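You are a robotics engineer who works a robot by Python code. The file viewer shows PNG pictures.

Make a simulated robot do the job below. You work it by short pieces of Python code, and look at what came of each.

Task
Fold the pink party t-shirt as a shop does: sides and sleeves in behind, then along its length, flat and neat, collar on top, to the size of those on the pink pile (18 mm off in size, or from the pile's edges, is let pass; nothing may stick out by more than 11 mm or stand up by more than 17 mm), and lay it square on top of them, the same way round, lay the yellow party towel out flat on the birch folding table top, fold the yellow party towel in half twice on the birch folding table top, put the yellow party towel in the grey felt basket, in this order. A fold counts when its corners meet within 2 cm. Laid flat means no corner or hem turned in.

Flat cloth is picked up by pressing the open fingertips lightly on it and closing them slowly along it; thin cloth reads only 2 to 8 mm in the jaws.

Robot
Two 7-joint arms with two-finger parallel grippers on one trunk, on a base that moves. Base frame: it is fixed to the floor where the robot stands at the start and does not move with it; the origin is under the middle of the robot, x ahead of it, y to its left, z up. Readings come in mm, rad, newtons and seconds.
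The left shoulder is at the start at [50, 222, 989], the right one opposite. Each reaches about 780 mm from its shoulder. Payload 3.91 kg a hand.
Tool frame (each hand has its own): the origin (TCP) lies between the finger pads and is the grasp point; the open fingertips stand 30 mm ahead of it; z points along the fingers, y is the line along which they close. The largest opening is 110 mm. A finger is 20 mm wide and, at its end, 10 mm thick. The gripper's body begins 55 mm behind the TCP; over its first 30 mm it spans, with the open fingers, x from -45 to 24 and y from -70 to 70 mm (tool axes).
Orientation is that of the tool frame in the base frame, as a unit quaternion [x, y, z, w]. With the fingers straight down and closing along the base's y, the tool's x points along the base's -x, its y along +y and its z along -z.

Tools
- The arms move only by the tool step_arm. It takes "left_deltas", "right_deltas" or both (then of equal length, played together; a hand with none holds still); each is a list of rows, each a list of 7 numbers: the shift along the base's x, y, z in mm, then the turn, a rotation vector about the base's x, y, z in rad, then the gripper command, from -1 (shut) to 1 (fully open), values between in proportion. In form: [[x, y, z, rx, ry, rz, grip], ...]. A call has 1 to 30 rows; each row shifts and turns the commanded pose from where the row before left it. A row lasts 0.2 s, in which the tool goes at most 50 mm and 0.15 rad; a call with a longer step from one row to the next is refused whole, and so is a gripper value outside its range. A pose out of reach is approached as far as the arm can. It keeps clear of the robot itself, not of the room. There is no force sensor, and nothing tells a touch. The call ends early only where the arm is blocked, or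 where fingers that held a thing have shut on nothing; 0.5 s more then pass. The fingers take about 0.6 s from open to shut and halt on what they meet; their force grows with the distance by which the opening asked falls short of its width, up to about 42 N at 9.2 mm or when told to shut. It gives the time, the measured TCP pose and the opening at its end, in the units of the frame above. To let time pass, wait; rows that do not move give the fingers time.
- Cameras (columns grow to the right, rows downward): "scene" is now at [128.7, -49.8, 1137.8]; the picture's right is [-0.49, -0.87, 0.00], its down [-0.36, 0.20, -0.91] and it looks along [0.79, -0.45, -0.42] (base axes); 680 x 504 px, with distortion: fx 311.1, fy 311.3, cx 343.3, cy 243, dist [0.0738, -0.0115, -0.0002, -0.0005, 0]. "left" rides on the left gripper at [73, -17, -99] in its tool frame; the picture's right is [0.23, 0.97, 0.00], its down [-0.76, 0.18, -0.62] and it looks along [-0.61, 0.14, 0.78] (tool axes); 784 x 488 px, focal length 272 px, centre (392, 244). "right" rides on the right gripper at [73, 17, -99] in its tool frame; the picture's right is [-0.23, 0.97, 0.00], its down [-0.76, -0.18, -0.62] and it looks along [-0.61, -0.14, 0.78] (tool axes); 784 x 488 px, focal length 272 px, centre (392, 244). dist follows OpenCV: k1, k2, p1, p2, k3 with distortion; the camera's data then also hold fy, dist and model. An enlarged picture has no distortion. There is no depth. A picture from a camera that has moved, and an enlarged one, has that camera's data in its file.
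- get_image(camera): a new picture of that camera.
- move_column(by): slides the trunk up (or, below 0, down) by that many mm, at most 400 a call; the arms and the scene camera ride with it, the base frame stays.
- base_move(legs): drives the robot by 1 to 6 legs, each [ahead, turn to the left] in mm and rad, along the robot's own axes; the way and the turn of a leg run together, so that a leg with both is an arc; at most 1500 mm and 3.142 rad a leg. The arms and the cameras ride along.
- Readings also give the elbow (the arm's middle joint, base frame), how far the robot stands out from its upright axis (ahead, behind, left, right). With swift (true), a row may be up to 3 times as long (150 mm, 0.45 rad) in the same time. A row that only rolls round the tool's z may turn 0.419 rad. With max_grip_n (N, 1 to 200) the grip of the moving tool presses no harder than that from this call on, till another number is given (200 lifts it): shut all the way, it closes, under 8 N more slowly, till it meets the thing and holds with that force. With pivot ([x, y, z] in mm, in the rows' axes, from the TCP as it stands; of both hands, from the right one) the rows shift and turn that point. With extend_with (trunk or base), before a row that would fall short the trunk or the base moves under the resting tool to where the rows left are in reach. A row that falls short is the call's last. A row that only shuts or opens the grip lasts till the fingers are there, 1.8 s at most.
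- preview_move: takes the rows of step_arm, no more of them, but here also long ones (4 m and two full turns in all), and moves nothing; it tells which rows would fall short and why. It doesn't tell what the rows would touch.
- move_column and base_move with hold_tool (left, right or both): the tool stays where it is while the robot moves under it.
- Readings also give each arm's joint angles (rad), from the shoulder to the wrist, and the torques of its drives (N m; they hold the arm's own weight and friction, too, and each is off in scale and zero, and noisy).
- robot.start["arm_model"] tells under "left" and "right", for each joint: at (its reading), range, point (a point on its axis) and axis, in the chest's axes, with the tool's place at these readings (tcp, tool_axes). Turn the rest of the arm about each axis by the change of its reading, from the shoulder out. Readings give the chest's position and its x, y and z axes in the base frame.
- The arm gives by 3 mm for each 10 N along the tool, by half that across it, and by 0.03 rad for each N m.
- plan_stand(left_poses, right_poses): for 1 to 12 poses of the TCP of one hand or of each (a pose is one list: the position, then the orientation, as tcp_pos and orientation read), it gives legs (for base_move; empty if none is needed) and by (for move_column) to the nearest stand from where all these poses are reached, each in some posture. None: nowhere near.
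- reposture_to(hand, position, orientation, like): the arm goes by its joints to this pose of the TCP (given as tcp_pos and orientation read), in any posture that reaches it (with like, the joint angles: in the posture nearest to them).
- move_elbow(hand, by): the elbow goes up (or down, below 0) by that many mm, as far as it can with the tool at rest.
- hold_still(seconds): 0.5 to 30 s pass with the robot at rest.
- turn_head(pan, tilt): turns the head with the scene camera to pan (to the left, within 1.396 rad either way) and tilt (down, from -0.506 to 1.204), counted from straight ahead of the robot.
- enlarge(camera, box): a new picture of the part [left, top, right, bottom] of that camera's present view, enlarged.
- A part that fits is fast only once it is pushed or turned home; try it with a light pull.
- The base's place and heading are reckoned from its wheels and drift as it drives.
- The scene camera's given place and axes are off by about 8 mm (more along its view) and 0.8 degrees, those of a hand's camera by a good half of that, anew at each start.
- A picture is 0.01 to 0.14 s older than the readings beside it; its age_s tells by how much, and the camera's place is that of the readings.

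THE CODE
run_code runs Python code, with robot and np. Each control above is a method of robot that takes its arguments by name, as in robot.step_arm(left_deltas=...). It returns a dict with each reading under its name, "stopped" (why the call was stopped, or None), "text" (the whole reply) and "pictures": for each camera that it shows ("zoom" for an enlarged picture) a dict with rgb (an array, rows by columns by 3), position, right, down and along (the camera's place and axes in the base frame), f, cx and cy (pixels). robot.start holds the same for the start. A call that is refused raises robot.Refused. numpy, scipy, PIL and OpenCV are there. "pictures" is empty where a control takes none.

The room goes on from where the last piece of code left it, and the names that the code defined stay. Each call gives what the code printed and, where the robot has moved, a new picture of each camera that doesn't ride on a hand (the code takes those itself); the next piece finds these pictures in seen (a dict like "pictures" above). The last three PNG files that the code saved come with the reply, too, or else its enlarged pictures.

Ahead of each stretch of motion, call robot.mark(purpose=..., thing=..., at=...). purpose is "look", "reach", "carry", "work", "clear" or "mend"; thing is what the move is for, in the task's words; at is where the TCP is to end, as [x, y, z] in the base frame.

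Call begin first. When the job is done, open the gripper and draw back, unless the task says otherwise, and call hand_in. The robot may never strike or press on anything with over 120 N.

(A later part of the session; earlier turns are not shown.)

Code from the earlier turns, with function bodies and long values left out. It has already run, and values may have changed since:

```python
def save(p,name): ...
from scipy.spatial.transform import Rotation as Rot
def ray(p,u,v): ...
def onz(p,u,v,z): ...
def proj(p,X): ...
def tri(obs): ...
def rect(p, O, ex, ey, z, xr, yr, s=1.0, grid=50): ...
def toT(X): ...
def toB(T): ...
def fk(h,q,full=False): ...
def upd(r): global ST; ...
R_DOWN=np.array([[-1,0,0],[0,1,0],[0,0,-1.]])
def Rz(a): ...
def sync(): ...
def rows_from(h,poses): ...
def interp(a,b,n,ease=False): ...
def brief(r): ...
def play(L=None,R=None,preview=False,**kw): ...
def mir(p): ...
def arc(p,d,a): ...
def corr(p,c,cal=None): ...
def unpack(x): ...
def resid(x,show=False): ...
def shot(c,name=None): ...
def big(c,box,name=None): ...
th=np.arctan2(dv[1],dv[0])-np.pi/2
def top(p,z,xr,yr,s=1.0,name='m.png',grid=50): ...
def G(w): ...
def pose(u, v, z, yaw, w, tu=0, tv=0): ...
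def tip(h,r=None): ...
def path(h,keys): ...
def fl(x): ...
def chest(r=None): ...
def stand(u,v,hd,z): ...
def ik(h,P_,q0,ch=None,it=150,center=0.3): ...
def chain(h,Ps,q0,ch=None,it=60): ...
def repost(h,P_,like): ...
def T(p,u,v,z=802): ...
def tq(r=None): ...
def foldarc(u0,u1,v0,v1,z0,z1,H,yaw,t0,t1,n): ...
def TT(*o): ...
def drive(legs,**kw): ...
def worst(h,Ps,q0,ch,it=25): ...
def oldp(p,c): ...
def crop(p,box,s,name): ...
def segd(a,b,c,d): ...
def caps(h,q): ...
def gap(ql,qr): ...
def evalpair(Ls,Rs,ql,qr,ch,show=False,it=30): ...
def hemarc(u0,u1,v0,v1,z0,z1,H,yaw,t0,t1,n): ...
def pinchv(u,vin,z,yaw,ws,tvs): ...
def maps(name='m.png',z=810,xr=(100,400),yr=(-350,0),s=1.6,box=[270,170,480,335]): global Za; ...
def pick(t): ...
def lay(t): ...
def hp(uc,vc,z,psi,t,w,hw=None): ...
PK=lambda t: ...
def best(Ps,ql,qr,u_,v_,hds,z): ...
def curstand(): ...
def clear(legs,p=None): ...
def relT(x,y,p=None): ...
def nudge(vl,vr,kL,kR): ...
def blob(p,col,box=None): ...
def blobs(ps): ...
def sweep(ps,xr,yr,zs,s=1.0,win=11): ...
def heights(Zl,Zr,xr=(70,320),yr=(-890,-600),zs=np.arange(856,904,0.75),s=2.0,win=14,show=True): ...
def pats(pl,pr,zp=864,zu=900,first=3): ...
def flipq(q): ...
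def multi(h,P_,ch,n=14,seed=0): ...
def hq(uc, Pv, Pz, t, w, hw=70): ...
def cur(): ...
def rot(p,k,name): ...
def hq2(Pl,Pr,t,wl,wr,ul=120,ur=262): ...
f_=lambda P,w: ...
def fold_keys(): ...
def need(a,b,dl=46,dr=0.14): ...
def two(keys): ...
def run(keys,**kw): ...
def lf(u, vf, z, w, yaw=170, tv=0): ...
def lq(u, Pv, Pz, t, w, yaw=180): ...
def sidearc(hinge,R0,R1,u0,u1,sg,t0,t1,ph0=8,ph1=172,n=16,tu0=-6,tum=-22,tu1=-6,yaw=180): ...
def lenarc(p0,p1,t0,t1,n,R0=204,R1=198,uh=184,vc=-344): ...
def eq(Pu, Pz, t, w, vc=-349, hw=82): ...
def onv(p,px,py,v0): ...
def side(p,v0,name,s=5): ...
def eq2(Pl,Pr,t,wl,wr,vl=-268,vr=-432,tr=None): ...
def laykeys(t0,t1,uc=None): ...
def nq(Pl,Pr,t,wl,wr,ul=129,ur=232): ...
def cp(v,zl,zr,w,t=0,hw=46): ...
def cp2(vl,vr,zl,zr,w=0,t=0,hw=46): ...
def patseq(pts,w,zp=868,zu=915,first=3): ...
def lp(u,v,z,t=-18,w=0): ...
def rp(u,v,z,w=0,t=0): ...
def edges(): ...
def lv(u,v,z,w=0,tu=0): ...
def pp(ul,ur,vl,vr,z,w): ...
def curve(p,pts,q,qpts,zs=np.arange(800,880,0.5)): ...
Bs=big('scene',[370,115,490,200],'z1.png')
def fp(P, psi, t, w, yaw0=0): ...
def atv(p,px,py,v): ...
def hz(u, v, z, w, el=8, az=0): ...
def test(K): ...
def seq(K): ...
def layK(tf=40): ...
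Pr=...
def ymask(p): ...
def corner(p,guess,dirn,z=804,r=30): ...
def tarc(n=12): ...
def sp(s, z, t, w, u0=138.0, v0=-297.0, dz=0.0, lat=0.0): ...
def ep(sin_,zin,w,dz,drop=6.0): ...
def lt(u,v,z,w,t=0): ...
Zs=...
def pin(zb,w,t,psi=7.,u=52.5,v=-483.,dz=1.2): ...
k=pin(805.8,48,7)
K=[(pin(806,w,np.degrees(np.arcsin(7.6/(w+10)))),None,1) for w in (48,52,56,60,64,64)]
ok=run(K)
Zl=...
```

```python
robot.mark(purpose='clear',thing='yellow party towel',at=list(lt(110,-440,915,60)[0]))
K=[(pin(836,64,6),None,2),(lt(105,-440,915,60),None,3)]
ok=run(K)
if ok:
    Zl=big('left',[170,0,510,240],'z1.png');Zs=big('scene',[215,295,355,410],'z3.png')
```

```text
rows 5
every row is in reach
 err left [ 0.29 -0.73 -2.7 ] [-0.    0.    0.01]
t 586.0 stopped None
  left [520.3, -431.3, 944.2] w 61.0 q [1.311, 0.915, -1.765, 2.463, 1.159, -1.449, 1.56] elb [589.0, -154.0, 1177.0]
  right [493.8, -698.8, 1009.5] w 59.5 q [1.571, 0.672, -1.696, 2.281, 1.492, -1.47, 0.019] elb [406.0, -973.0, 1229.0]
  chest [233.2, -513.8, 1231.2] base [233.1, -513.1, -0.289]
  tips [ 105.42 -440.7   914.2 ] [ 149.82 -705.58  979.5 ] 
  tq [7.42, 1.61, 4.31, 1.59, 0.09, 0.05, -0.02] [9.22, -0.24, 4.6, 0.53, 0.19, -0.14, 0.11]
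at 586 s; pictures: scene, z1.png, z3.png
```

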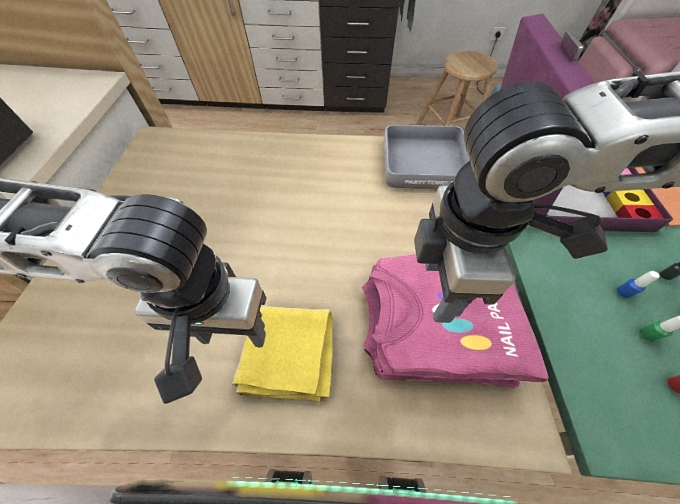

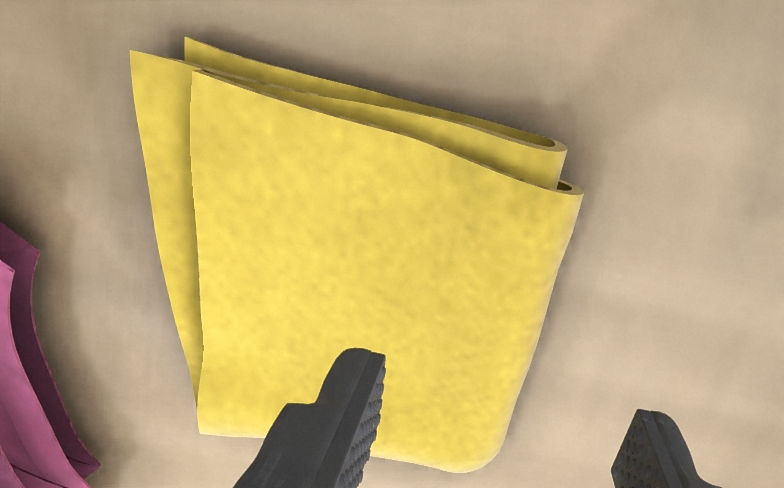

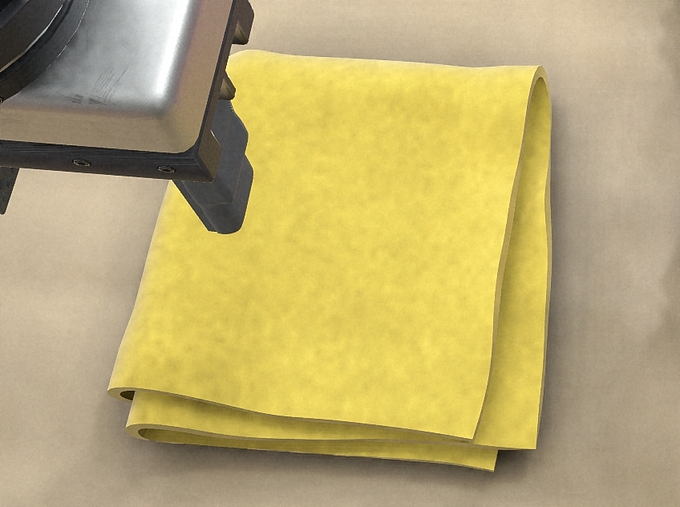

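```python
print('L2',TT((Zl,185,38),(Zs,494,468)),'L3',TT((Zl,130,51),(Zs,536,446)),'L4',TT((Zl,192,70),(Zs,473,436)))
curve(Zl,[(191,110),(193,160),(197,230)],Zs,[(473,436),(486,385),(492,330),(497,260),(505,220),(515,170)],zs=np.arange(805,835,0.25));
curve(Zl,[(545,150),(500,135),(450,120)],Zs,[(128,430),(150,427),(200,432),(260,435),(330,436)],zs=np.arange(805,840,0.25));
curve(Zl,[(560,193),(510,177),(460,157)],Zs,[(108,390),(135,389),(190,400),(260,412),(330,420)],zs=np.arange(805,840,0.25));
def rq(u,v,z,w,t=0,dz=0.8): return pose(u,v,z+dz,177,w,tv=t)
def lpin(z): return pose(51,-458,z+1.5,270,0,tv=-40)
K=[(lpin(850),rq(85,-560,880,42,4),6),(lpin(845),rq(72,-535,835,42,2),3)]
robot.mark(purpose='mend',thing='yellow party towel',at=list(K[-1][1][0]))
test(K+[(lpin(814),rq(72,-535,815,42,2),2),(None,rq(72,-516,815,0,2),2),(None,rq(72,-516,830,0,2),2)]);
```

```text
L2 (array([  48.4, -555. ,  809.9]), [0.0, 0.0]) L3 (array([  54.3, -569.2,  817.2]), [0.0, 0.0]) L4 (array([  55.5, -548.2,  823.7]), [0.3, 0.3])
(191, 110) [  65.9 -550.3  823.2] 0.3
(193, 160) [  80.1 -551.7  823.5] 0.2
(197, 230) [ 101.5 -552.4  826.5] 0.1
(545, 150) [  57.9 -435.3  808.8] 0.1
(500, 135) [  55.6 -451.9  817.5] 0.1
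(450, 120) [  53.6 -468.3  826.5] 0.1
(560, 193) [  70.7 -426.4  805.2] 0.0
(510, 177) [  68.8 -445.7  805. ] 3.3
(460, 157) [  65.8 -464.7  805. ] 1.4
left hand would fall short: row 2, 3, 4, 5, 6, 7, 8 (row 2: joint 4 at its end (1 is at the shoulder); short by 4.0 mm and 0.07 rad; another posture of the arm reaches the last pose; with extend_with the robot looks for a place from which the rows are in reach)
at 586 s; pictures: scene
```

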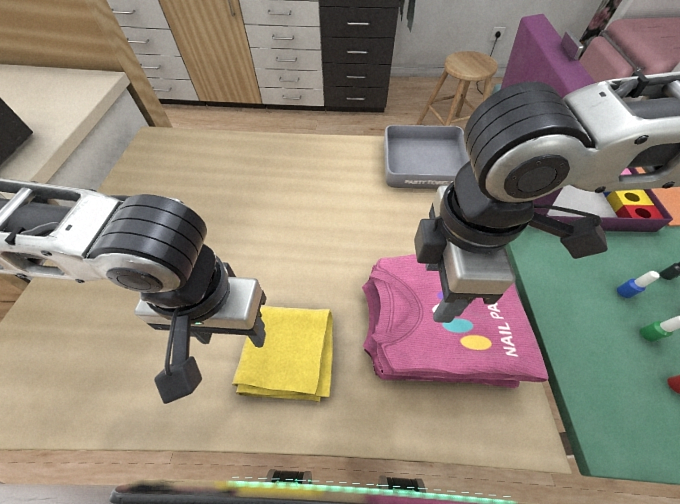

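```python
K=[(pose(108,-432,858,330,20,tv=-12),rq(130,-640,945,50,2) if False else pose(125,-640,945,120,50),4),(lpin(843),rq(80,-548,868,42,4),8),(lpin(842),rq(72,-535,838,42,2),2)]
pv=test(K+[(lpin(814),rq(72,-535,815,42,2),2),(None,rq(72,-516,815,0,2),2),(None,rq(72,-516,830,0,2),2)])
if 'every row' in pv['text']:
    ok=run(K)
    Zr=big('right',[240,60,560,300],'z1.png');Zl=big('left',[280,110,520,290],'z2.png')
```

```text
every row is in reach
rows 15
every row is in reach
 err left [-0.43 -0.91 -1.68] [0.   0.   0.01]
 err right [-0.42  0.13 -0.88] [-0.  0. -0.]
t 590.0 stopped None
  left [467.8, -416.1, 864.8] w 0.0 q [1.147, 1.306, -2.189, 2.321, 1.066, -0.328, -0.539] elb [501.0, -66.0, 1182.0]
  right [462.6, -514.5, 867.9] w 43.5 q [1.319, -0.044, -2.005, 1.909, 1.162, -1.244, -1.037] elb [501.0, -792.0, 1149.0]
  chest [233.2, -513.8, 1231.3] base [233.1, -513.1, -0.289]
  tips [  50.86 -458.94  841.78] [  71.52 -535.01  837.92] 
  tq [4.96, 3.93, 3.05, 3.89, 0.33, 0.44, -0.05] [9.26, -1.16, 4.69, 1.41, 0.1, -0.07, 0.08]
at 590 s; pictures: scene, z1.png, z2.png
```

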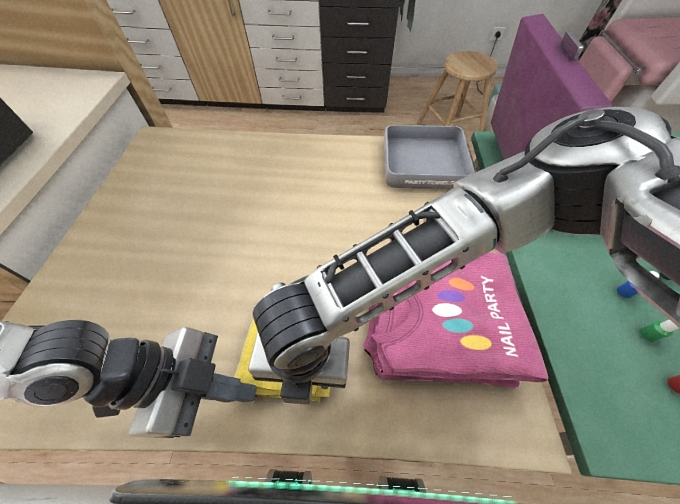

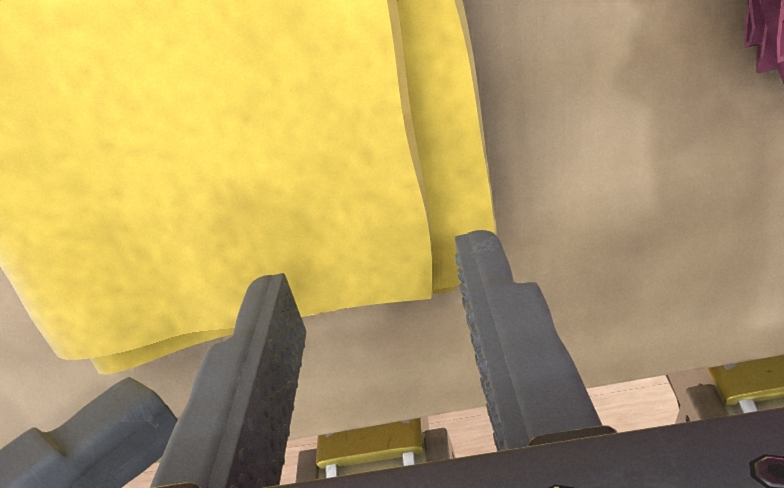

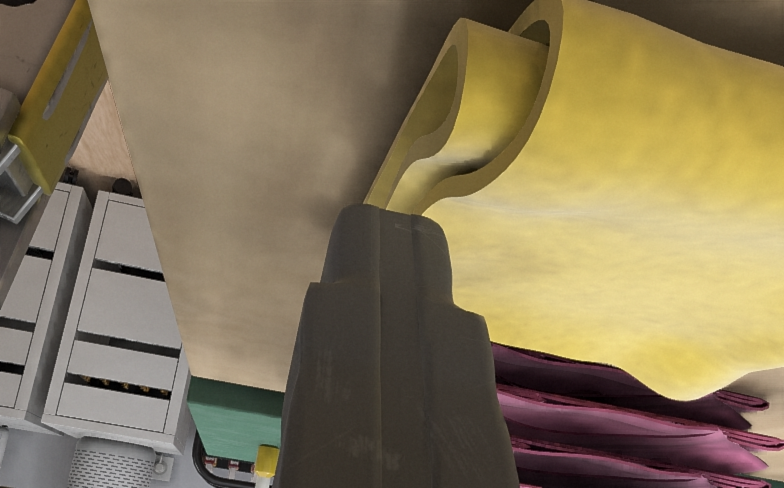

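```python
K=[(lpin(814),rq(72,-535,815.2,43,2),3),(lpin(813.8),rq(72,-535,815,43,2),1),(None,rq(73,-518,815,9,2),6),(None,rq(73,-516,816,0,2),2),(None,rq(73,-516,820,0,2),1)]
ok=run(K)
if ok:
    Zr=big('right',[240,60,560,300],'z1.png');Zl=big('left',[280,110,520,290],'z2.png')
```

```text
rows 13
every row is in reach
 err left [-0.23 -1.41 -1.08] [ 0.   -0.    0.01]
 err right [-0.15  0.15  0.02] [-0.  0. -0.]
t 593.1 stopped None
  left [468.0, -416.6, 837.2] w 0.0 q [1.063, 1.237, -2.171, 2.232, 0.998, -0.267, -0.496] elb [511.0, -76.0, 1167.0]
  right [468.8, -496.4, 850.8] w 7.5 q [1.286, -0.11, -2.03, 1.806, 1.162, -1.211, -1.056] elb [501.0, -772.0, 1140.0]
  chest [233.1, -513.8, 1231.3] base [233.1, -513.1, -0.289]
  tips [  51.27 -459.36  814.17] [  72.76 -515.92  820.82] 
  tq [4.79, 4.16, 2.85, 3.41, 0.22, 0.37, 0.01] [8.31, -1.37, 4.58, 1.17, 0.13, -0.12, 0.1]
at 593 s; pictures: scene, z1.png, z2.png
```

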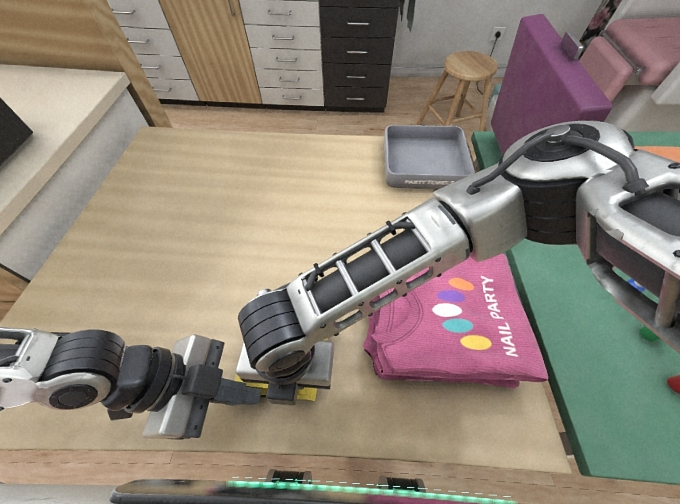

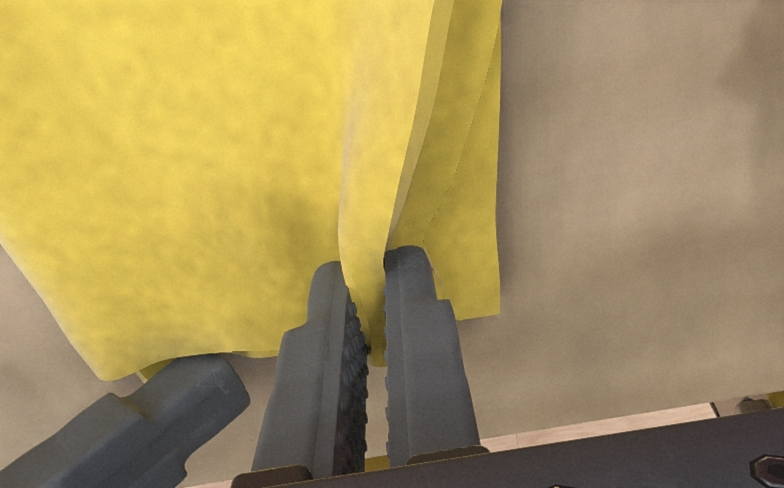

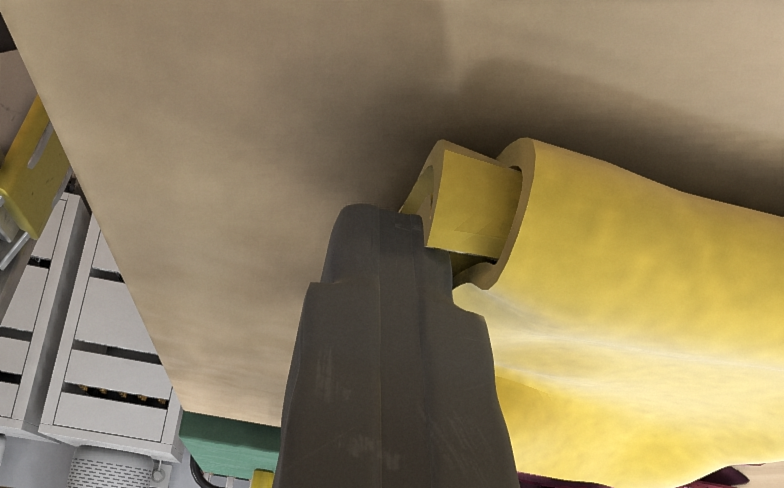

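```python
def rin(vin,zin,w,t,u=73):
    # right hand by the inner (left) finger's pad edge; t>0: outer finger lower
    a=np.radians(t);return rq(u,vin-w/2*np.cos(a),zin-w/2*np.sin(a),w,t)
K=[(None,rin(-513,815.3,12,2),1),(None,rin(-513,815.3,46,1),4),(None,rin(-513,816,46,-5.5),2)]
ok=run(K)
if ok:
    Zr=big('right',[300,100,500,260],'z1.png');Zs=big('scene',[280,360,350,415],'z2.png')
```

```text
rows 7
every row is in reach
 err right [0.13 0.47 0.33] [ 0. -0.  0.]
t 594.8 stopped None
  left [468.0, -416.5, 837.2] w 0.0 q [1.063, 1.237, -2.171, 2.232, 0.997, -0.267, -0.496] elb [511.0, -76.0, 1167.0]
  right [464.9, -511.5, 849.2] w 45.5 q [1.299, -0.148, -2.046, 1.772, 1.241, -1.306, -1.075] elb [503.0, -761.0, 1144.0]
  chest [233.1, -513.6, 1231.3] base [233.1, -513.1, -0.289]
  tips [  51.24 -459.27  814.17] [  73.01 -535.37  819.33] 
  tq [4.66, 3.75, 2.56, 3.23, 0.23, 0.38, -0.01] [8.62, -1.52, 4.29, 1.19, 0.34, -0.33, 0.11]
at 595 s; pictures: scene, z1.png, z2.png
```

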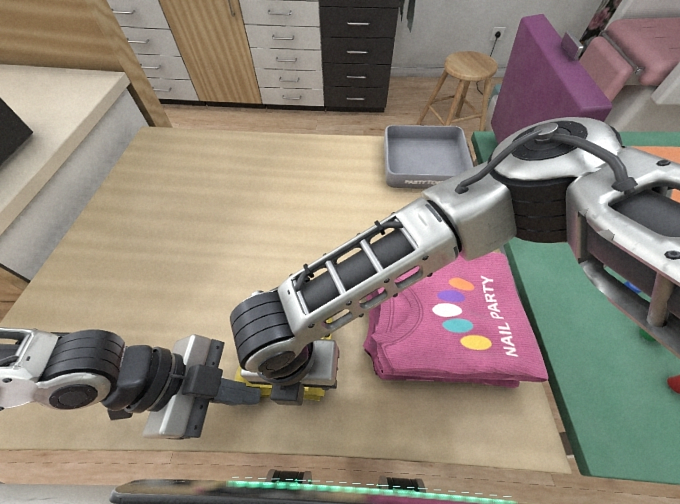

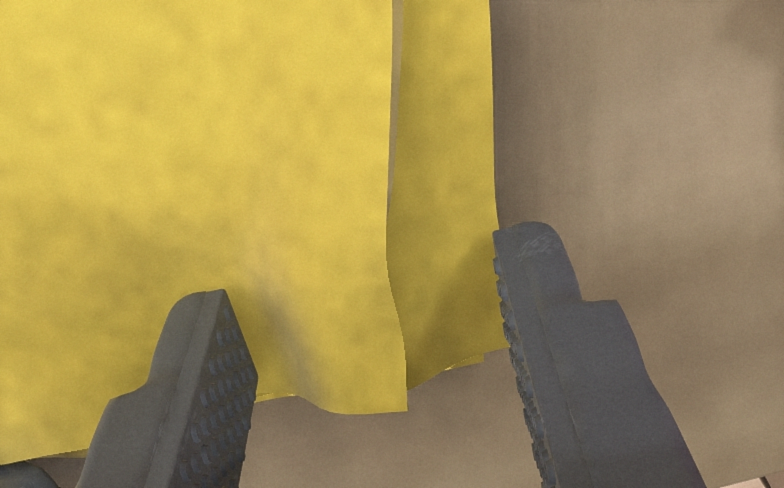

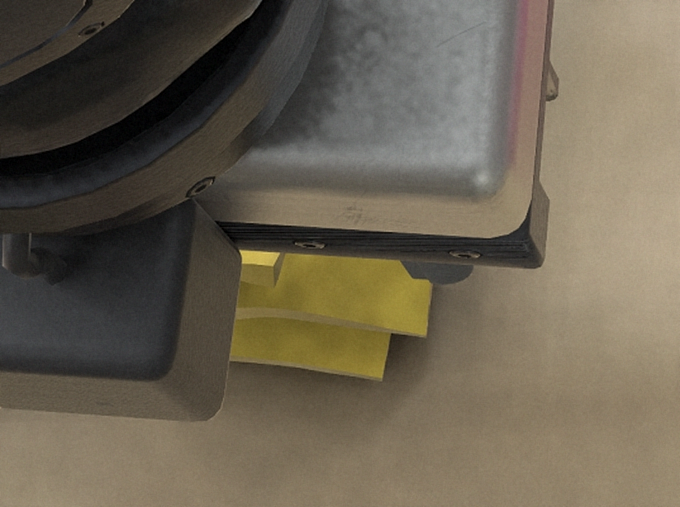

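```python
print('L4',TT((Zr,408,411),(Zs,276,266)),'L2',TT((Zr,485,361),(Zs,383,377)))
curve(Zs,[(420,328),(380,321),(340,313),(300,309)],Zr,[(525,345),(505,349),(480,354),(445,368),(410,388)],zs=np.arange(805,835,0.25))
print([np.round(T(Zs,427,330,z),1) for z in (814,818,822)])
print([np.round(T(Zr,386,250,z),1) for z in (824,828,832)])
```

```text
L4 (array([  59.9, -538.1,  834.8]), [0.5, 0.5]) L2 (array([  48.5, -554.4,  809.9]), [0.3, 0.3])
(420, 328) [  54.6 -560.6  817.5] 0.0
(380, 321) [  55.4 -554.2  817.8] 0.2
(340, 313) [  56.1 -547.8  819.5] 0.2
(300, 309) [  56.1 -541.6  821.8] 0.3
[array([  55. , -561.5,  814. ]), array([  54.3, -561.8,  818. ]), array([  53.6, -562. ,  822. ])]
[array([  84.4, -541.6,  824. ]), array([  86.3, -541.6,  828. ]), array([  88.2, -541.7,  832. ])]
at 595 s; pictures: none, as the robot has not moved
```

```python
K=[(None,rin(-513,817.5,42,-8),1),(None,rin(-513,820,34,-8),1),(None,rin(-513,821.5,26,-8),2),(None,rin(-514,822,8,-7),3),(None,rin(-516.5,822.5,0,-6),2),(None,rin(-516.5,824,0,-6),1)]
ok=run(K)
if ok:
    Zr=big('right',[300,100,500,260],'z1.png');Zs=big('scene',[280,360,350,415],'z2.png')
```

```text
rows 10
every row is in reach
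 err right [-0.12  0.4  -0.54] [-0.    0.01  0.01]
t 597.1 stopped None
  left [468.0, -416.6, 837.2] w 0.0 q [1.063, 1.237, -2.171, 2.232, 0.998, -0.265, -0.496] elb [511.0, -76.0, 1167.0]
  right [469.8, -492.6, 854.1] w 6.2 q [1.288, -0.208, -2.018, 1.698, 1.281, -1.335, -1.103] elb [503.0, -742.0, 1143.0]
  chest [233.1, -513.8, 1231.3] base [233.1, -513.1, -0.289]
  tips [  51.27 -459.36  814.17] [  72.65 -516.22  824.27] 
  tq [4.73, 4.06, 2.84, 3.33, 0.19, 0.37, -0.02] [8.91, -1.69, 4.86, 1.44, 0.23, -0.22, 0.14]
at 597 s; pictures: scene, z1.png, z2.png
```

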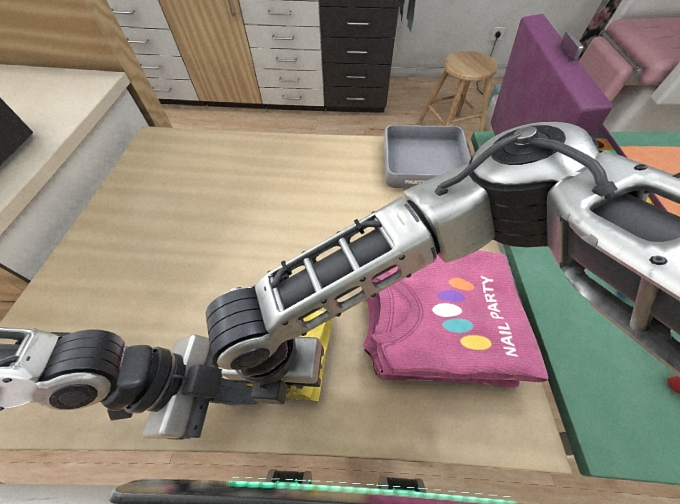

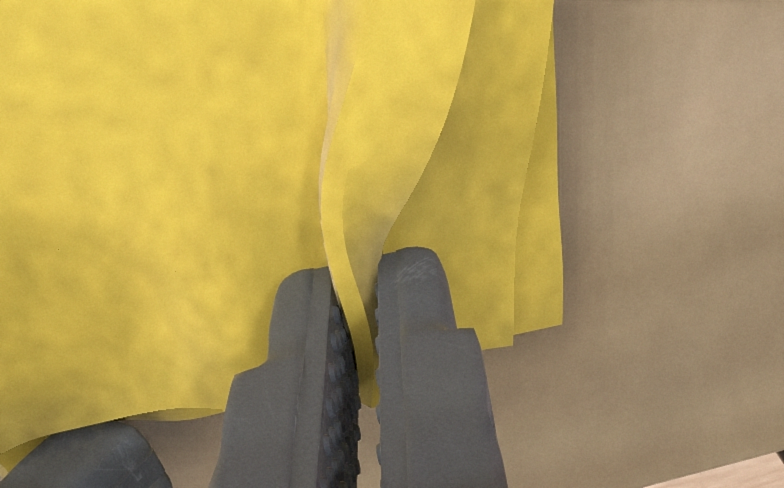

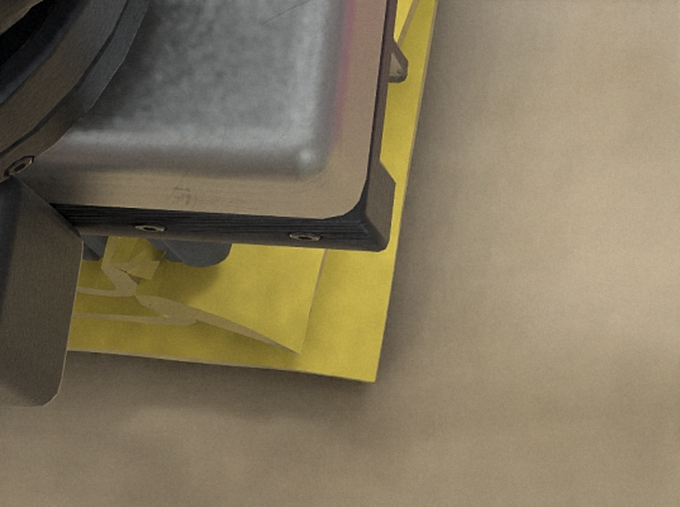

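```python
K=[(None,rq(72.5,-519,834,0,-2),2),(None,rq(70,-531,829,0,6),3)]
ok=run(K)
if ok:
    Zr=big('right',[270,100,530,280],'z1.png');Zs=big('scene',[250,360,350,415],'z2.png');Zl=big('left',[280,110,520,290],'z3.png')
```

```text
rows 5
every row is in reach
 err right [ 0.11  0.16 -0.44] [-0.  0.  0.]
t 598.4 stopped None
  left [467.9, -416.8, 837.3] w 0.0 q [1.063, 1.237, -2.171, 2.232, 0.998, -0.265, -0.496] elb [511.0, -76.0, 1167.0]
  right [461.7, -512.1, 859.2] w 6.2 q [1.299, -0.014, -2.026, 1.925, 1.093, -1.176, -1.026] elb [497.0, -800.0, 1143.0]
  chest [233.1, -514.2, 1231.3] base [233.1, -513.1, -0.289]
  tips [  51.22 -459.58  814.27] [  69.98 -530.95  829.35] 
  tq [4.57, 4.06, 2.73, 3.15, 0.2, 0.34, 0.02] [8.27, -1.8, 4.69, 2.04, 0.06, -0.03, 0.13]
at 598 s; pictures: scene, z1.png, z2.png, z3.png
```

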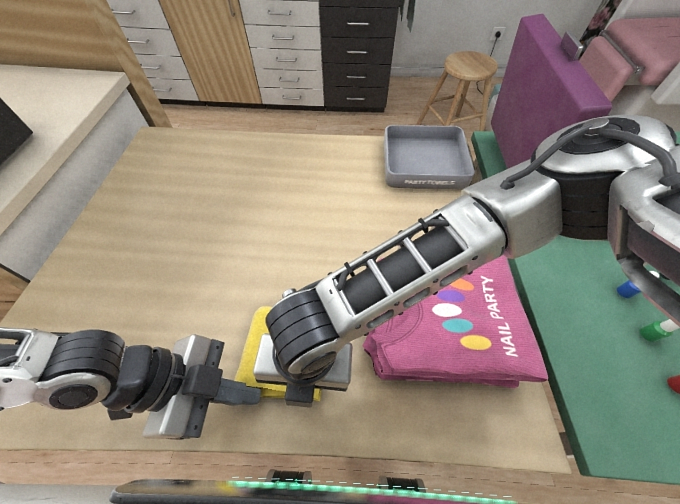

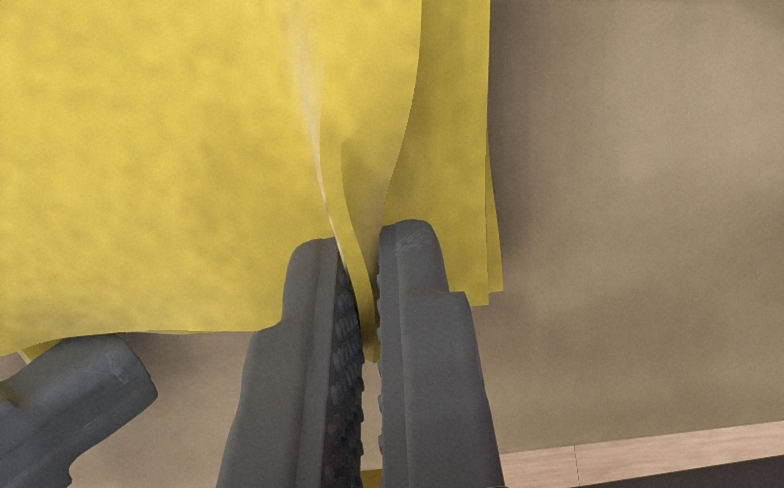

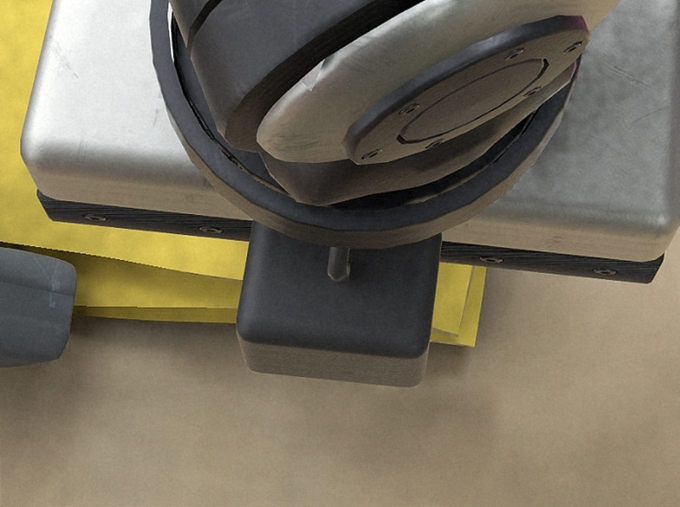

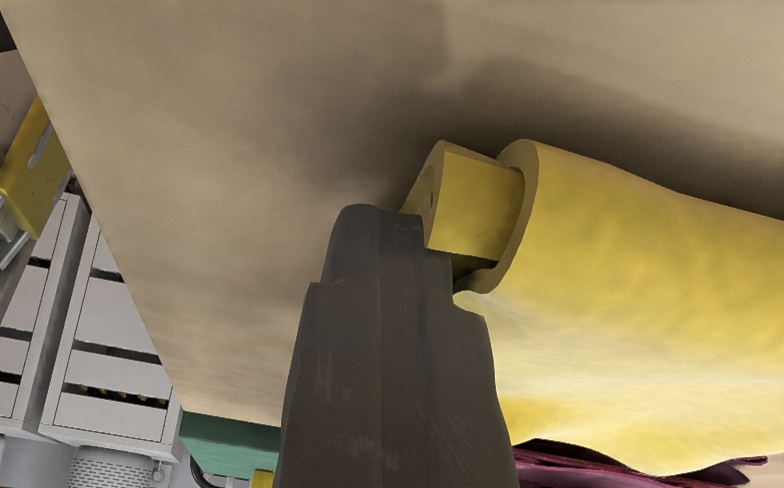

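```python
Zr=big('right',[190,90,500,290],'z1.png');Zs=big('scene',[220,350,340,415],'z2.png')
top(Zr,820,(30,200),(-590,-400),4,'m.png',10)
```

```text
at 598 s; pictures: z1.png, z2.png, m.png
```

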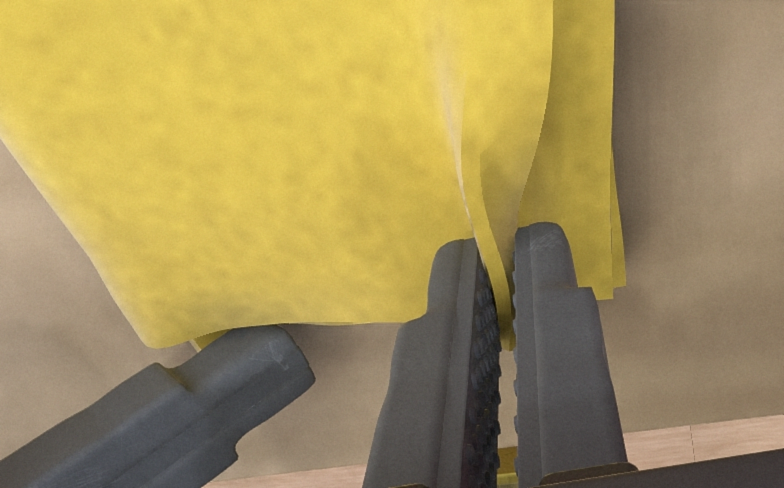

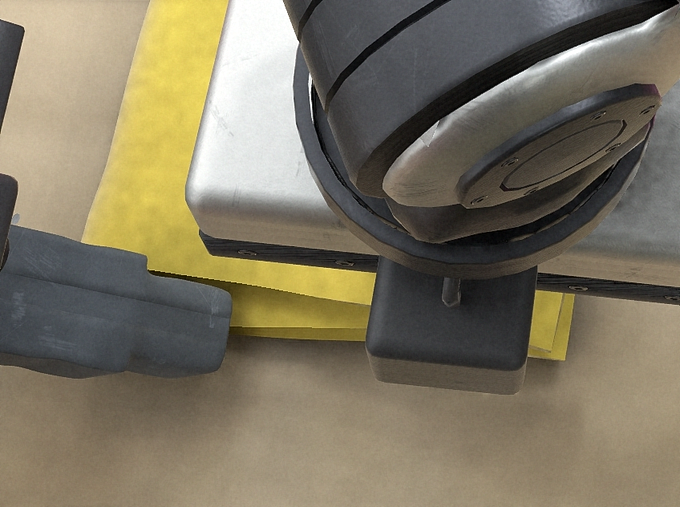

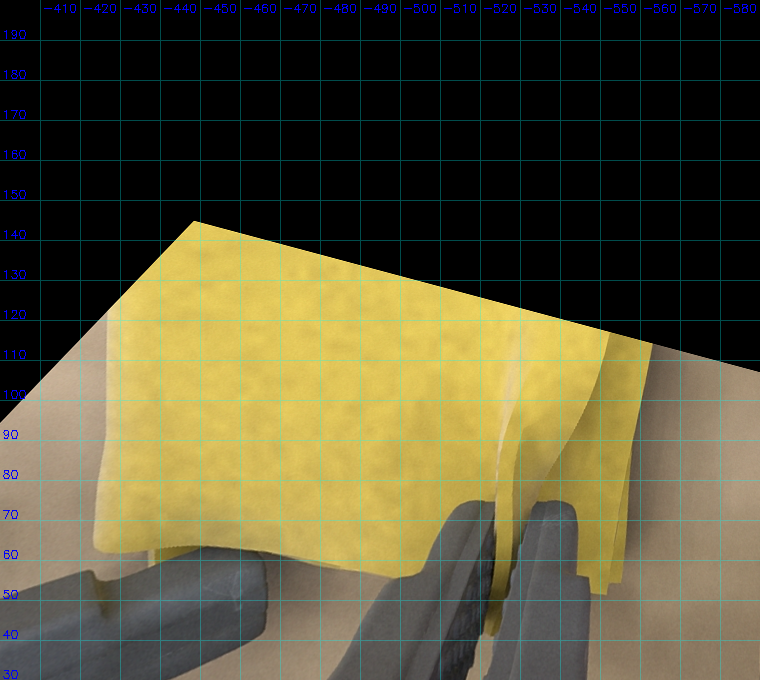

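```python
K=[(None,rq(69,-541,825,0,6),2),(None,rq(69,-541,820,0,2),1),(None,rin(-538,818.5,14,-3,69),1),(None,rin(-538,818,44,-6,69),3),(lpin(845),rin(-540,845,50,0,70),3),(pose(95,-385,865,270,30,tv=-25),rq(85,-575,925,56,3),4)]
ok=run(K)
if ok:
    Zr=big('right',[190,0,530,260],'z1.png');Zs=big('scene',[215,295,355,410],'z2.png');Zl=big('left',[250,80,520,290],'z3.png')
```

```text
rows 14
every row is in reach
 err left [-0.18 -0.77 -1.29] [-0.  0.  0.]
 err right [-0.25  0.74  0.04] [-0.01  0.    0.  ]
t 601.7 stopped None
  left [527.9, -363.4, 890.9] w 30.2 q [1.354, 1.447, -2.105, 2.335, 1.299, -0.712, -0.7] elb [475.0, -48.0, 1209.0]
  right [464.7, -556.4, 955.8] w 56.0 q [1.524, 0.131, -1.855, 2.154, 1.349, -1.312, -1.058] elb [498.0, -844.0, 1211.0]
  chest [233.2, -513.8, 1230.4] base [233.1, -513.1, -0.289]
  tips [  95.   -385.9   863.76] [  84.47 -574.54  925.83] 
  tq [5.06, 2.01, 4.09, 2.42, 0.21, 0.23, 0.05] [8.87, 0.29, 4.65, 0.72, 0.06, 0.01, 0.08]
at 602 s; pictures: scene, z1.png, z2.png, z3.png
```

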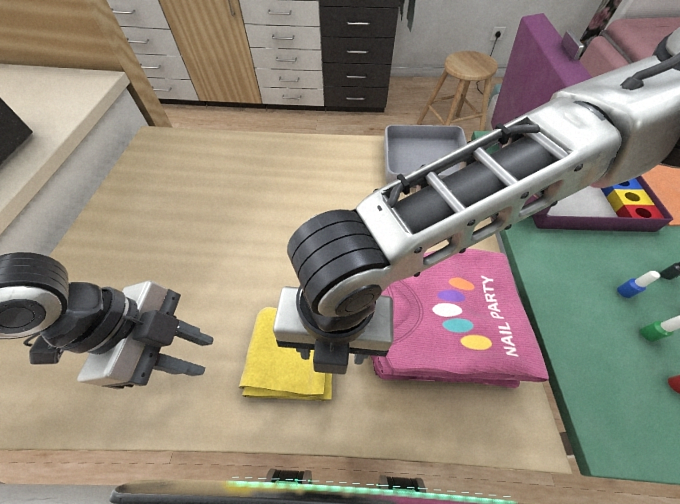

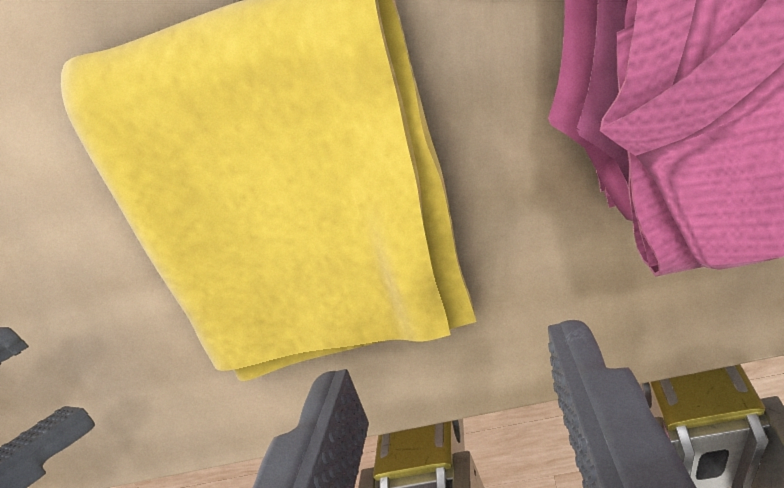

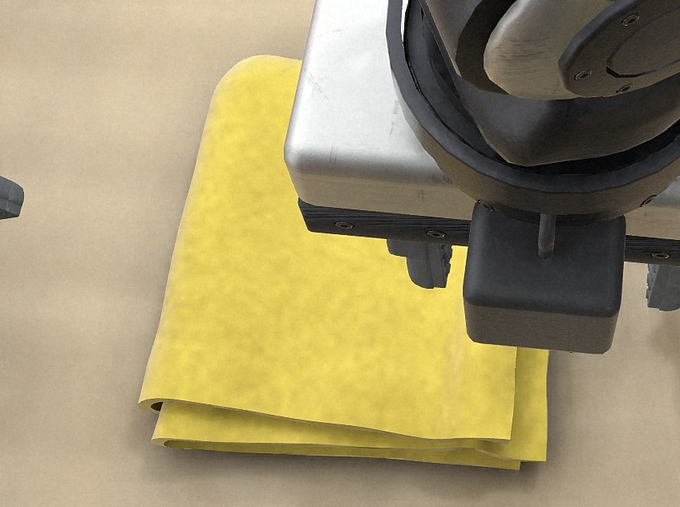

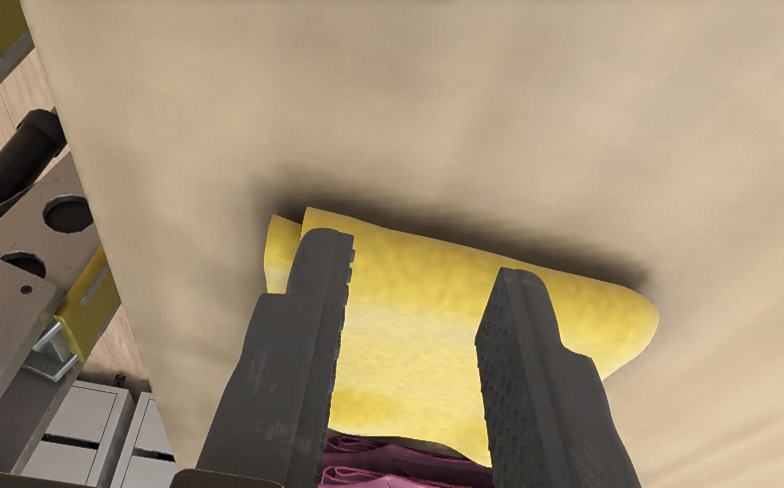

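```python
Cs=big('scene',[295,375,345,412],'z1.png');Cr=big('right',[390,140,470,200],'z2.png')
c4=TT((Zr,449,335),(Zs,510,436));c3=TT((Zr,476,321),(Zs,546,459));c2=T(Zs,520,467,809);print(c2,c3,c4)
for a,b in((c3[0],c4[0]),(c2,c3[0]),(c2,c4[0])): print(np.round(np.linalg.norm((a-b)[:2]),1),np.round(np.linalg.norm(a-b),1))
```

```text
[  48.86 -563.84  809.  ] (array([  50.6, -572.5,  815.4]), [0.3, 0.3]) (array([  54.5, -560.8,  832.3]), [0.5, 0.5])
12.3 20.9
8.8 10.9
6.4 24.2
at 602 s; pictures: z1.png, z2.png
```

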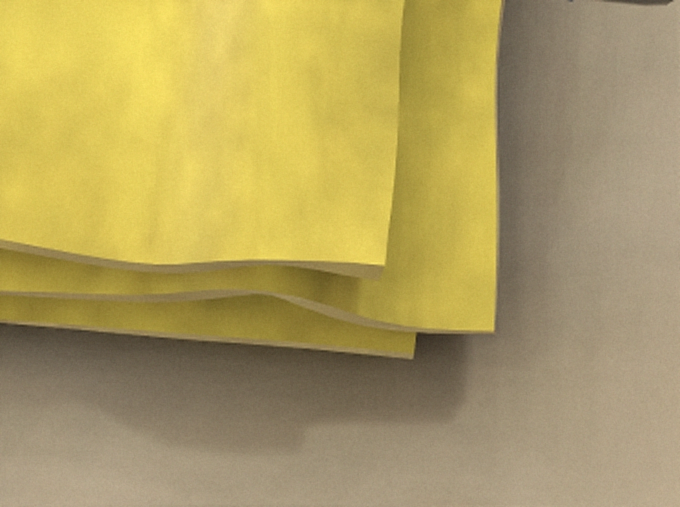

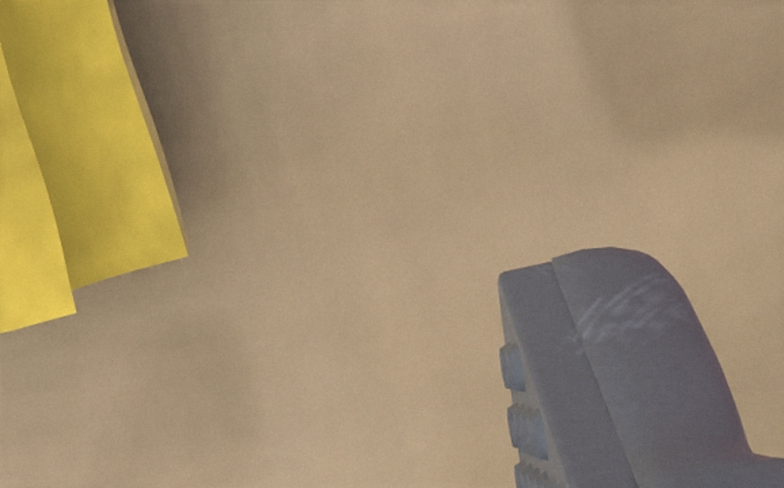

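```python
robot.mark(purpose='work',thing='yellow party towel',at=list(rq(62,-553,815,0)[0]))
K=[(None,rq(63,-553,848,0,0),3),(None,rq(63,-553,814.3,0,0),3),(None,rq(63,-553,814.0,0,0),2),(None,rq(64,-553,845,0,0),2),(None,rq(85,-575,915,56,3),3)]
ok=run(K)
if ok:
    Zr=big('right',[190,0,530,260],'z1.png');Zs=big('scene',[215,295,355,410],'z2.png')
```

```text
rows 13
every row is in reach
 err right [ 0.55  0.34 -0.26] [-0.  0.  0.]
t 604.8 stopped None
  left [528.0, -363.3, 890.7] w 30.2 q [1.353, 1.445, -2.107, 2.332, 1.297, -0.709, -0.702] elb [476.0, -48.0, 1210.0]
  right [465.5, -556.8, 945.5] w 56.5 q [1.51, 0.129, -1.885, 2.142, 1.318, -1.29, -1.058] elb [497.0, -844.0, 1207.0]
  chest [233.2, -513.7, 1231.4] base [233.1, -513.1, -0.289]
  tips [  95.07 -385.78  863.56] [  85.4  -574.65  915.53] 
  tq [5.05, 2.72, 3.97, 2.75, 0.3, 0.2, -0.01] [8.96, -0.81, 4.71, 1.15, 0.2, -0.19, 0.17]
at 605 s; pictures: scene, z1.png, z2.png
```

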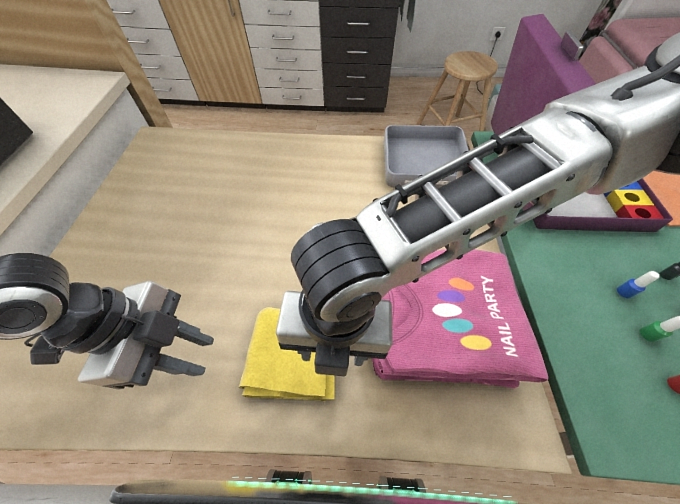

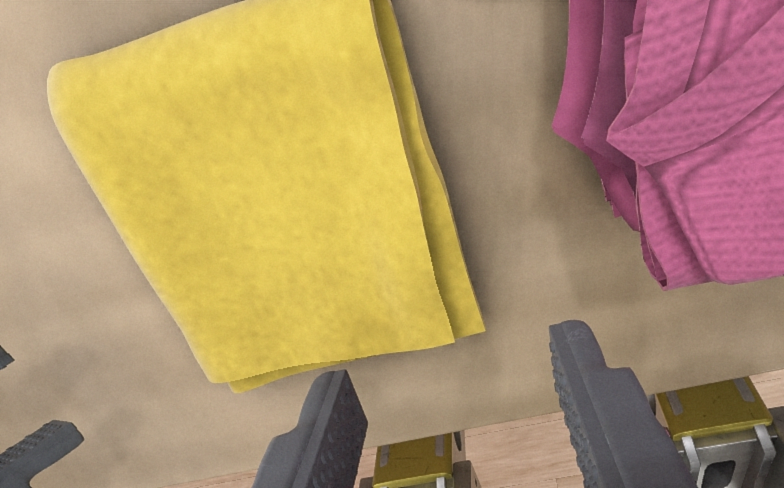

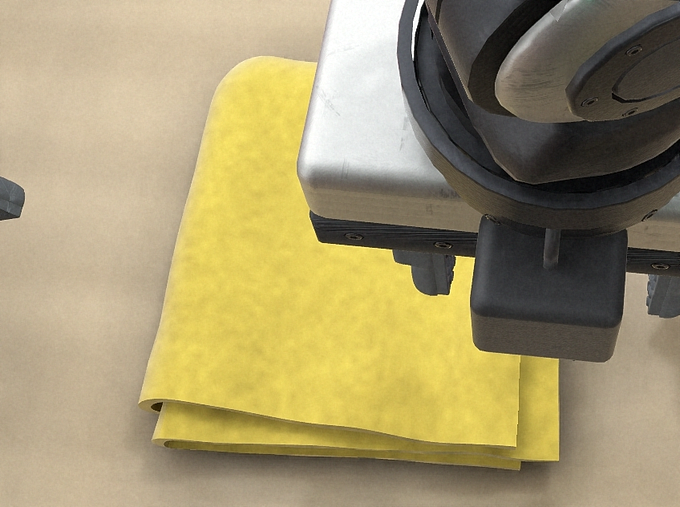

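```python
c4=TT((Zr,454,343),(Zs,516,445));c3=TT((Zr,485,330),(Zs,558,459));c2=T(Zs,520,467,809);print(c2,c3,c4)
for a,b in((c3[0],c4[0]),(c2,c3[0]),(c2,c4[0])): print(np.round(np.linalg.norm((a-b)[:2]),1),np.round(np.linalg.norm(a-b),1))
print('spines',TT((Zr,212,380),(Zs,138,402)),TT((Zr,236,392),(Zs,152,440)))
print('far spine',TT((Zr,62,63),(Zs,250,56)))
print(toT(np.array(Pr['position'])))
for n,a in [('far-left',(100,78)),('far-right',(520,88)),('near-left',(103,330)),('near-right',(590,345))]: print(n,[np.round(T(Bs,*a,z)) for z in (840,850,860)])
print('near foot',T(Bs,125,420,800.4),T(Bs,520,433,800.4),'near rim',[np.round(T(Bs,340,352,z)) for z in (835,840,845,850,855)],'foot mid',T(Bs,330,428,800.4))
```

```text
[  49.11 -563.73  809.  ] (array([  50.9, -576.5,  815.6]), [0.3, 0.3]) (array([  53.1, -562.4,  826.2]), [0.5, 0.5])
14.3 17.8
12.9 14.5
4.2 17.7
spines (array([  62.9, -433.7,  821.5]), [1.1, 1.1]) (array([  51.8, -440. ,  818.4]), [1.0, 1.0])
far spine (array([ 193.7, -447.4,  810.6]), [1.9, 1.9])
[ 138.35 -636.38 1042.22]
far-left [array([ 698., -689.,  840.]), array([ 683., -687.,  850.]), array([ 669., -685.,  860.])]
far-right [array([ 696., -881.,  840.]), array([ 681., -876.,  850.]), array([ 667., -870.,  860.])]
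near-left [array([ 527., -681.,  840.]), array([ 516., -679.,  850.]), array([ 504., -678.,  860.])]
near-right [array([ 524., -877.,  840.]), array([ 513., -871.,  850.]), array([ 501., -866.,  860.])]
near foot [ 516.42 -694.37  800.4 ] [ 513.54 -859.13  800.4 ] near rim [array([ 522., -778.,  835.]), array([ 517., -776.,  840.]), array([ 511., -774.,  845.]), array([ 506., -772.,  850.]), array([ 500., -770.,  855.])] foot mid [ 514.18 -780.02  800.4 ]
at 605 s; pictures: none, as the robot has not moved
```

```python
def ne(uin,zin,w,drop=14.3,v=-509,dz=0.5,t=None):
    t=t if t is not None else min(np.degrees(np.arcsin(drop/(w+10))),24);a=np.radians(t)
    return pose(uin-w/2*np.cos(a),v,zin-w/2*np.sin(a)+dz,89,w,tu=t)
robot.mark(purpose='reach',thing='yellow party towel',at=list(ne(97,815,56)[0]))
K=[(pose(290,-290,1075,270,60,tu=32),ne(99,868,58),8),(None,ne(97,838,56),2)]
pv=test(K+[(None,ne(97,814.5,56),2),(None,ne(97,814.5,20),3)])
if 'every row' in pv['text']:
    ok=run(K)
    Zr=big('right',[220,40,580,300],'z1.png');top(Zr,812,(20,220),(-600,-410),3.5,'m.png',10)
```

```text
every row is in reach
rows 14
every row is in reach
 err left [-0.18 -1.33 -0.74] [-0.  0. -0.]
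 err right [-0.37  0.61 -0.12] [ 0.    0.01 -0.  ]
t 608.0 stopped None
  left [722.3, -331.4, 1099.7] w 60.2 q [1.735, 1.424, -1.628, 2.271, 1.223, -1.279, -0.653] elb [486.0, -53.0, 1241.0]
  right [461.2, -485.6, 861.6] w 56.5 q [1.105, -0.148, -1.944, 1.859, 0.859, -1.552, 0.567] elb [483.0, -754.0, 1094.0]
  chest [233.2, -513.8, 1231.7] base [233.1, -513.1, -0.289]
  tips [ 290.13 -291.42 1074.24] [  68.94 -508.49  832.27] 
  tq [6.46, -0.25, 5.82, -0.48, -0.29, 0.36, 0.0] [7.34, -2.64, 4.59, 1.96, -0.06, -0.14, 0.06]
at 608 s; pictures: scene, z1.png, m.png
```

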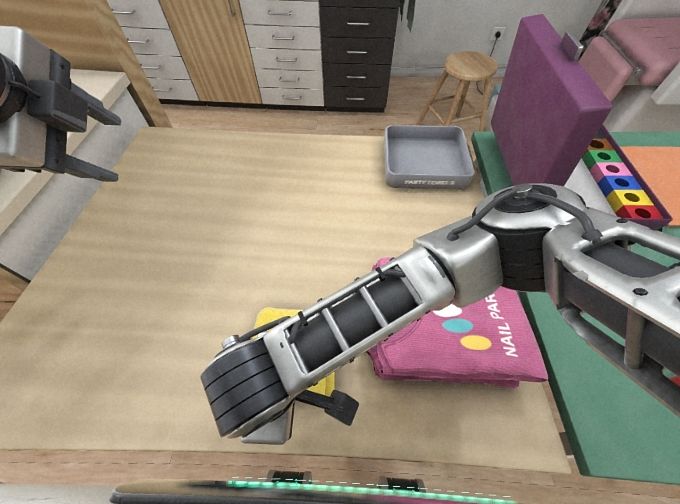

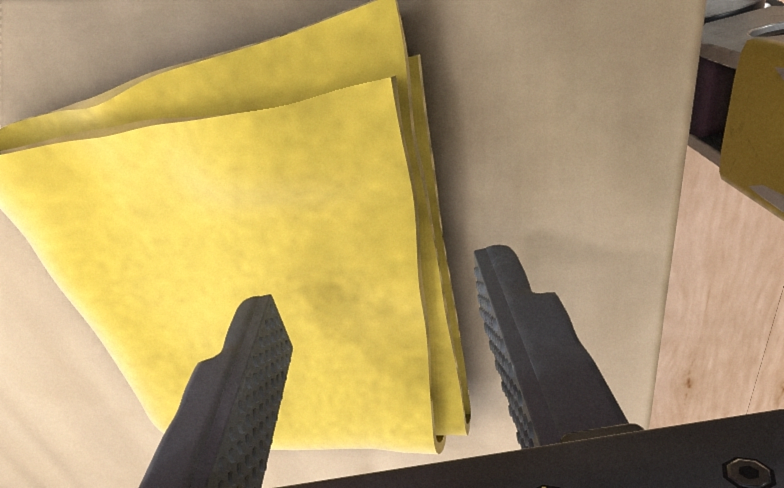

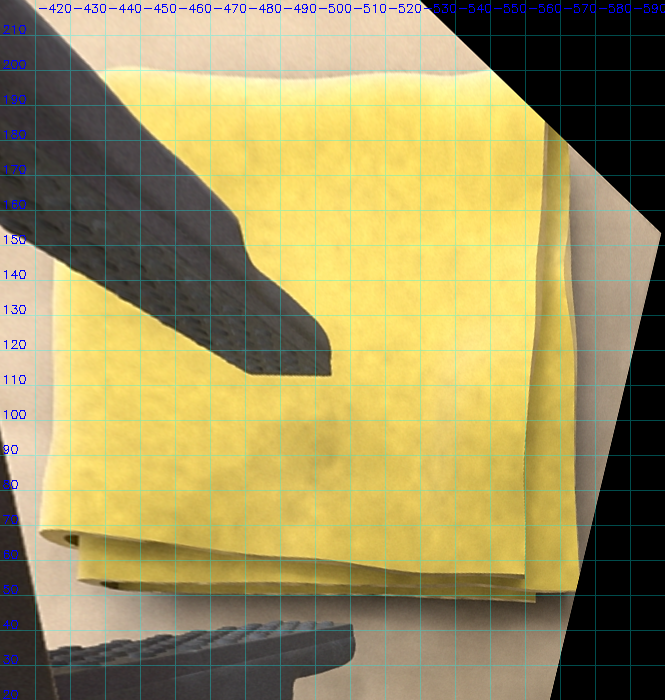

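```python
K=[(None,ne(99,814.4,56),3)]+[(None,ne(99,814.4,w),1) for w in (56,51,46,41,36,31,26,21)]
k=pose(91,-509,812,89,0,tu=23);k2=pose(92,-509,816,89,0,tu=23)
K+=[(None,k,2),(None,k2,1)]
ok=run(K)
if ok:
    Zr=big('right',[220,40,580,300],'z1.png')
```

```text
rows 14
every row is in reach
 err right [-0.49  0.49 -0.22] [ 0. -0. -0.]
t 611.4 stopped None
  left [722.1, -331.4, 1099.5] w 60.2 q [1.733, 1.426, -1.628, 2.271, 1.223, -1.279, -0.653] elb [486.0, -53.0, 1241.0]
  right [477.6, -490.2, 843.4] w 11.0 q [1.087, -0.192, -2.051, 1.815, 0.677, -1.59, 0.644] elb [480.0, -741.0, 1089.0]
  chest [233.1, -513.8, 1231.7] base [233.1, -513.1, -0.289]
  tips [ 289.89 -291.42 1074.01] [  91.41 -508.63  815.79] 
  tq [6.91, -0.46, 5.94, -0.72, -0.27, 0.31, -0.02] [7.29, -3.23, 4.14, 2.43, -0.18, -0.39, 0.1]
at 611 s; pictures: scene, z1.png
```

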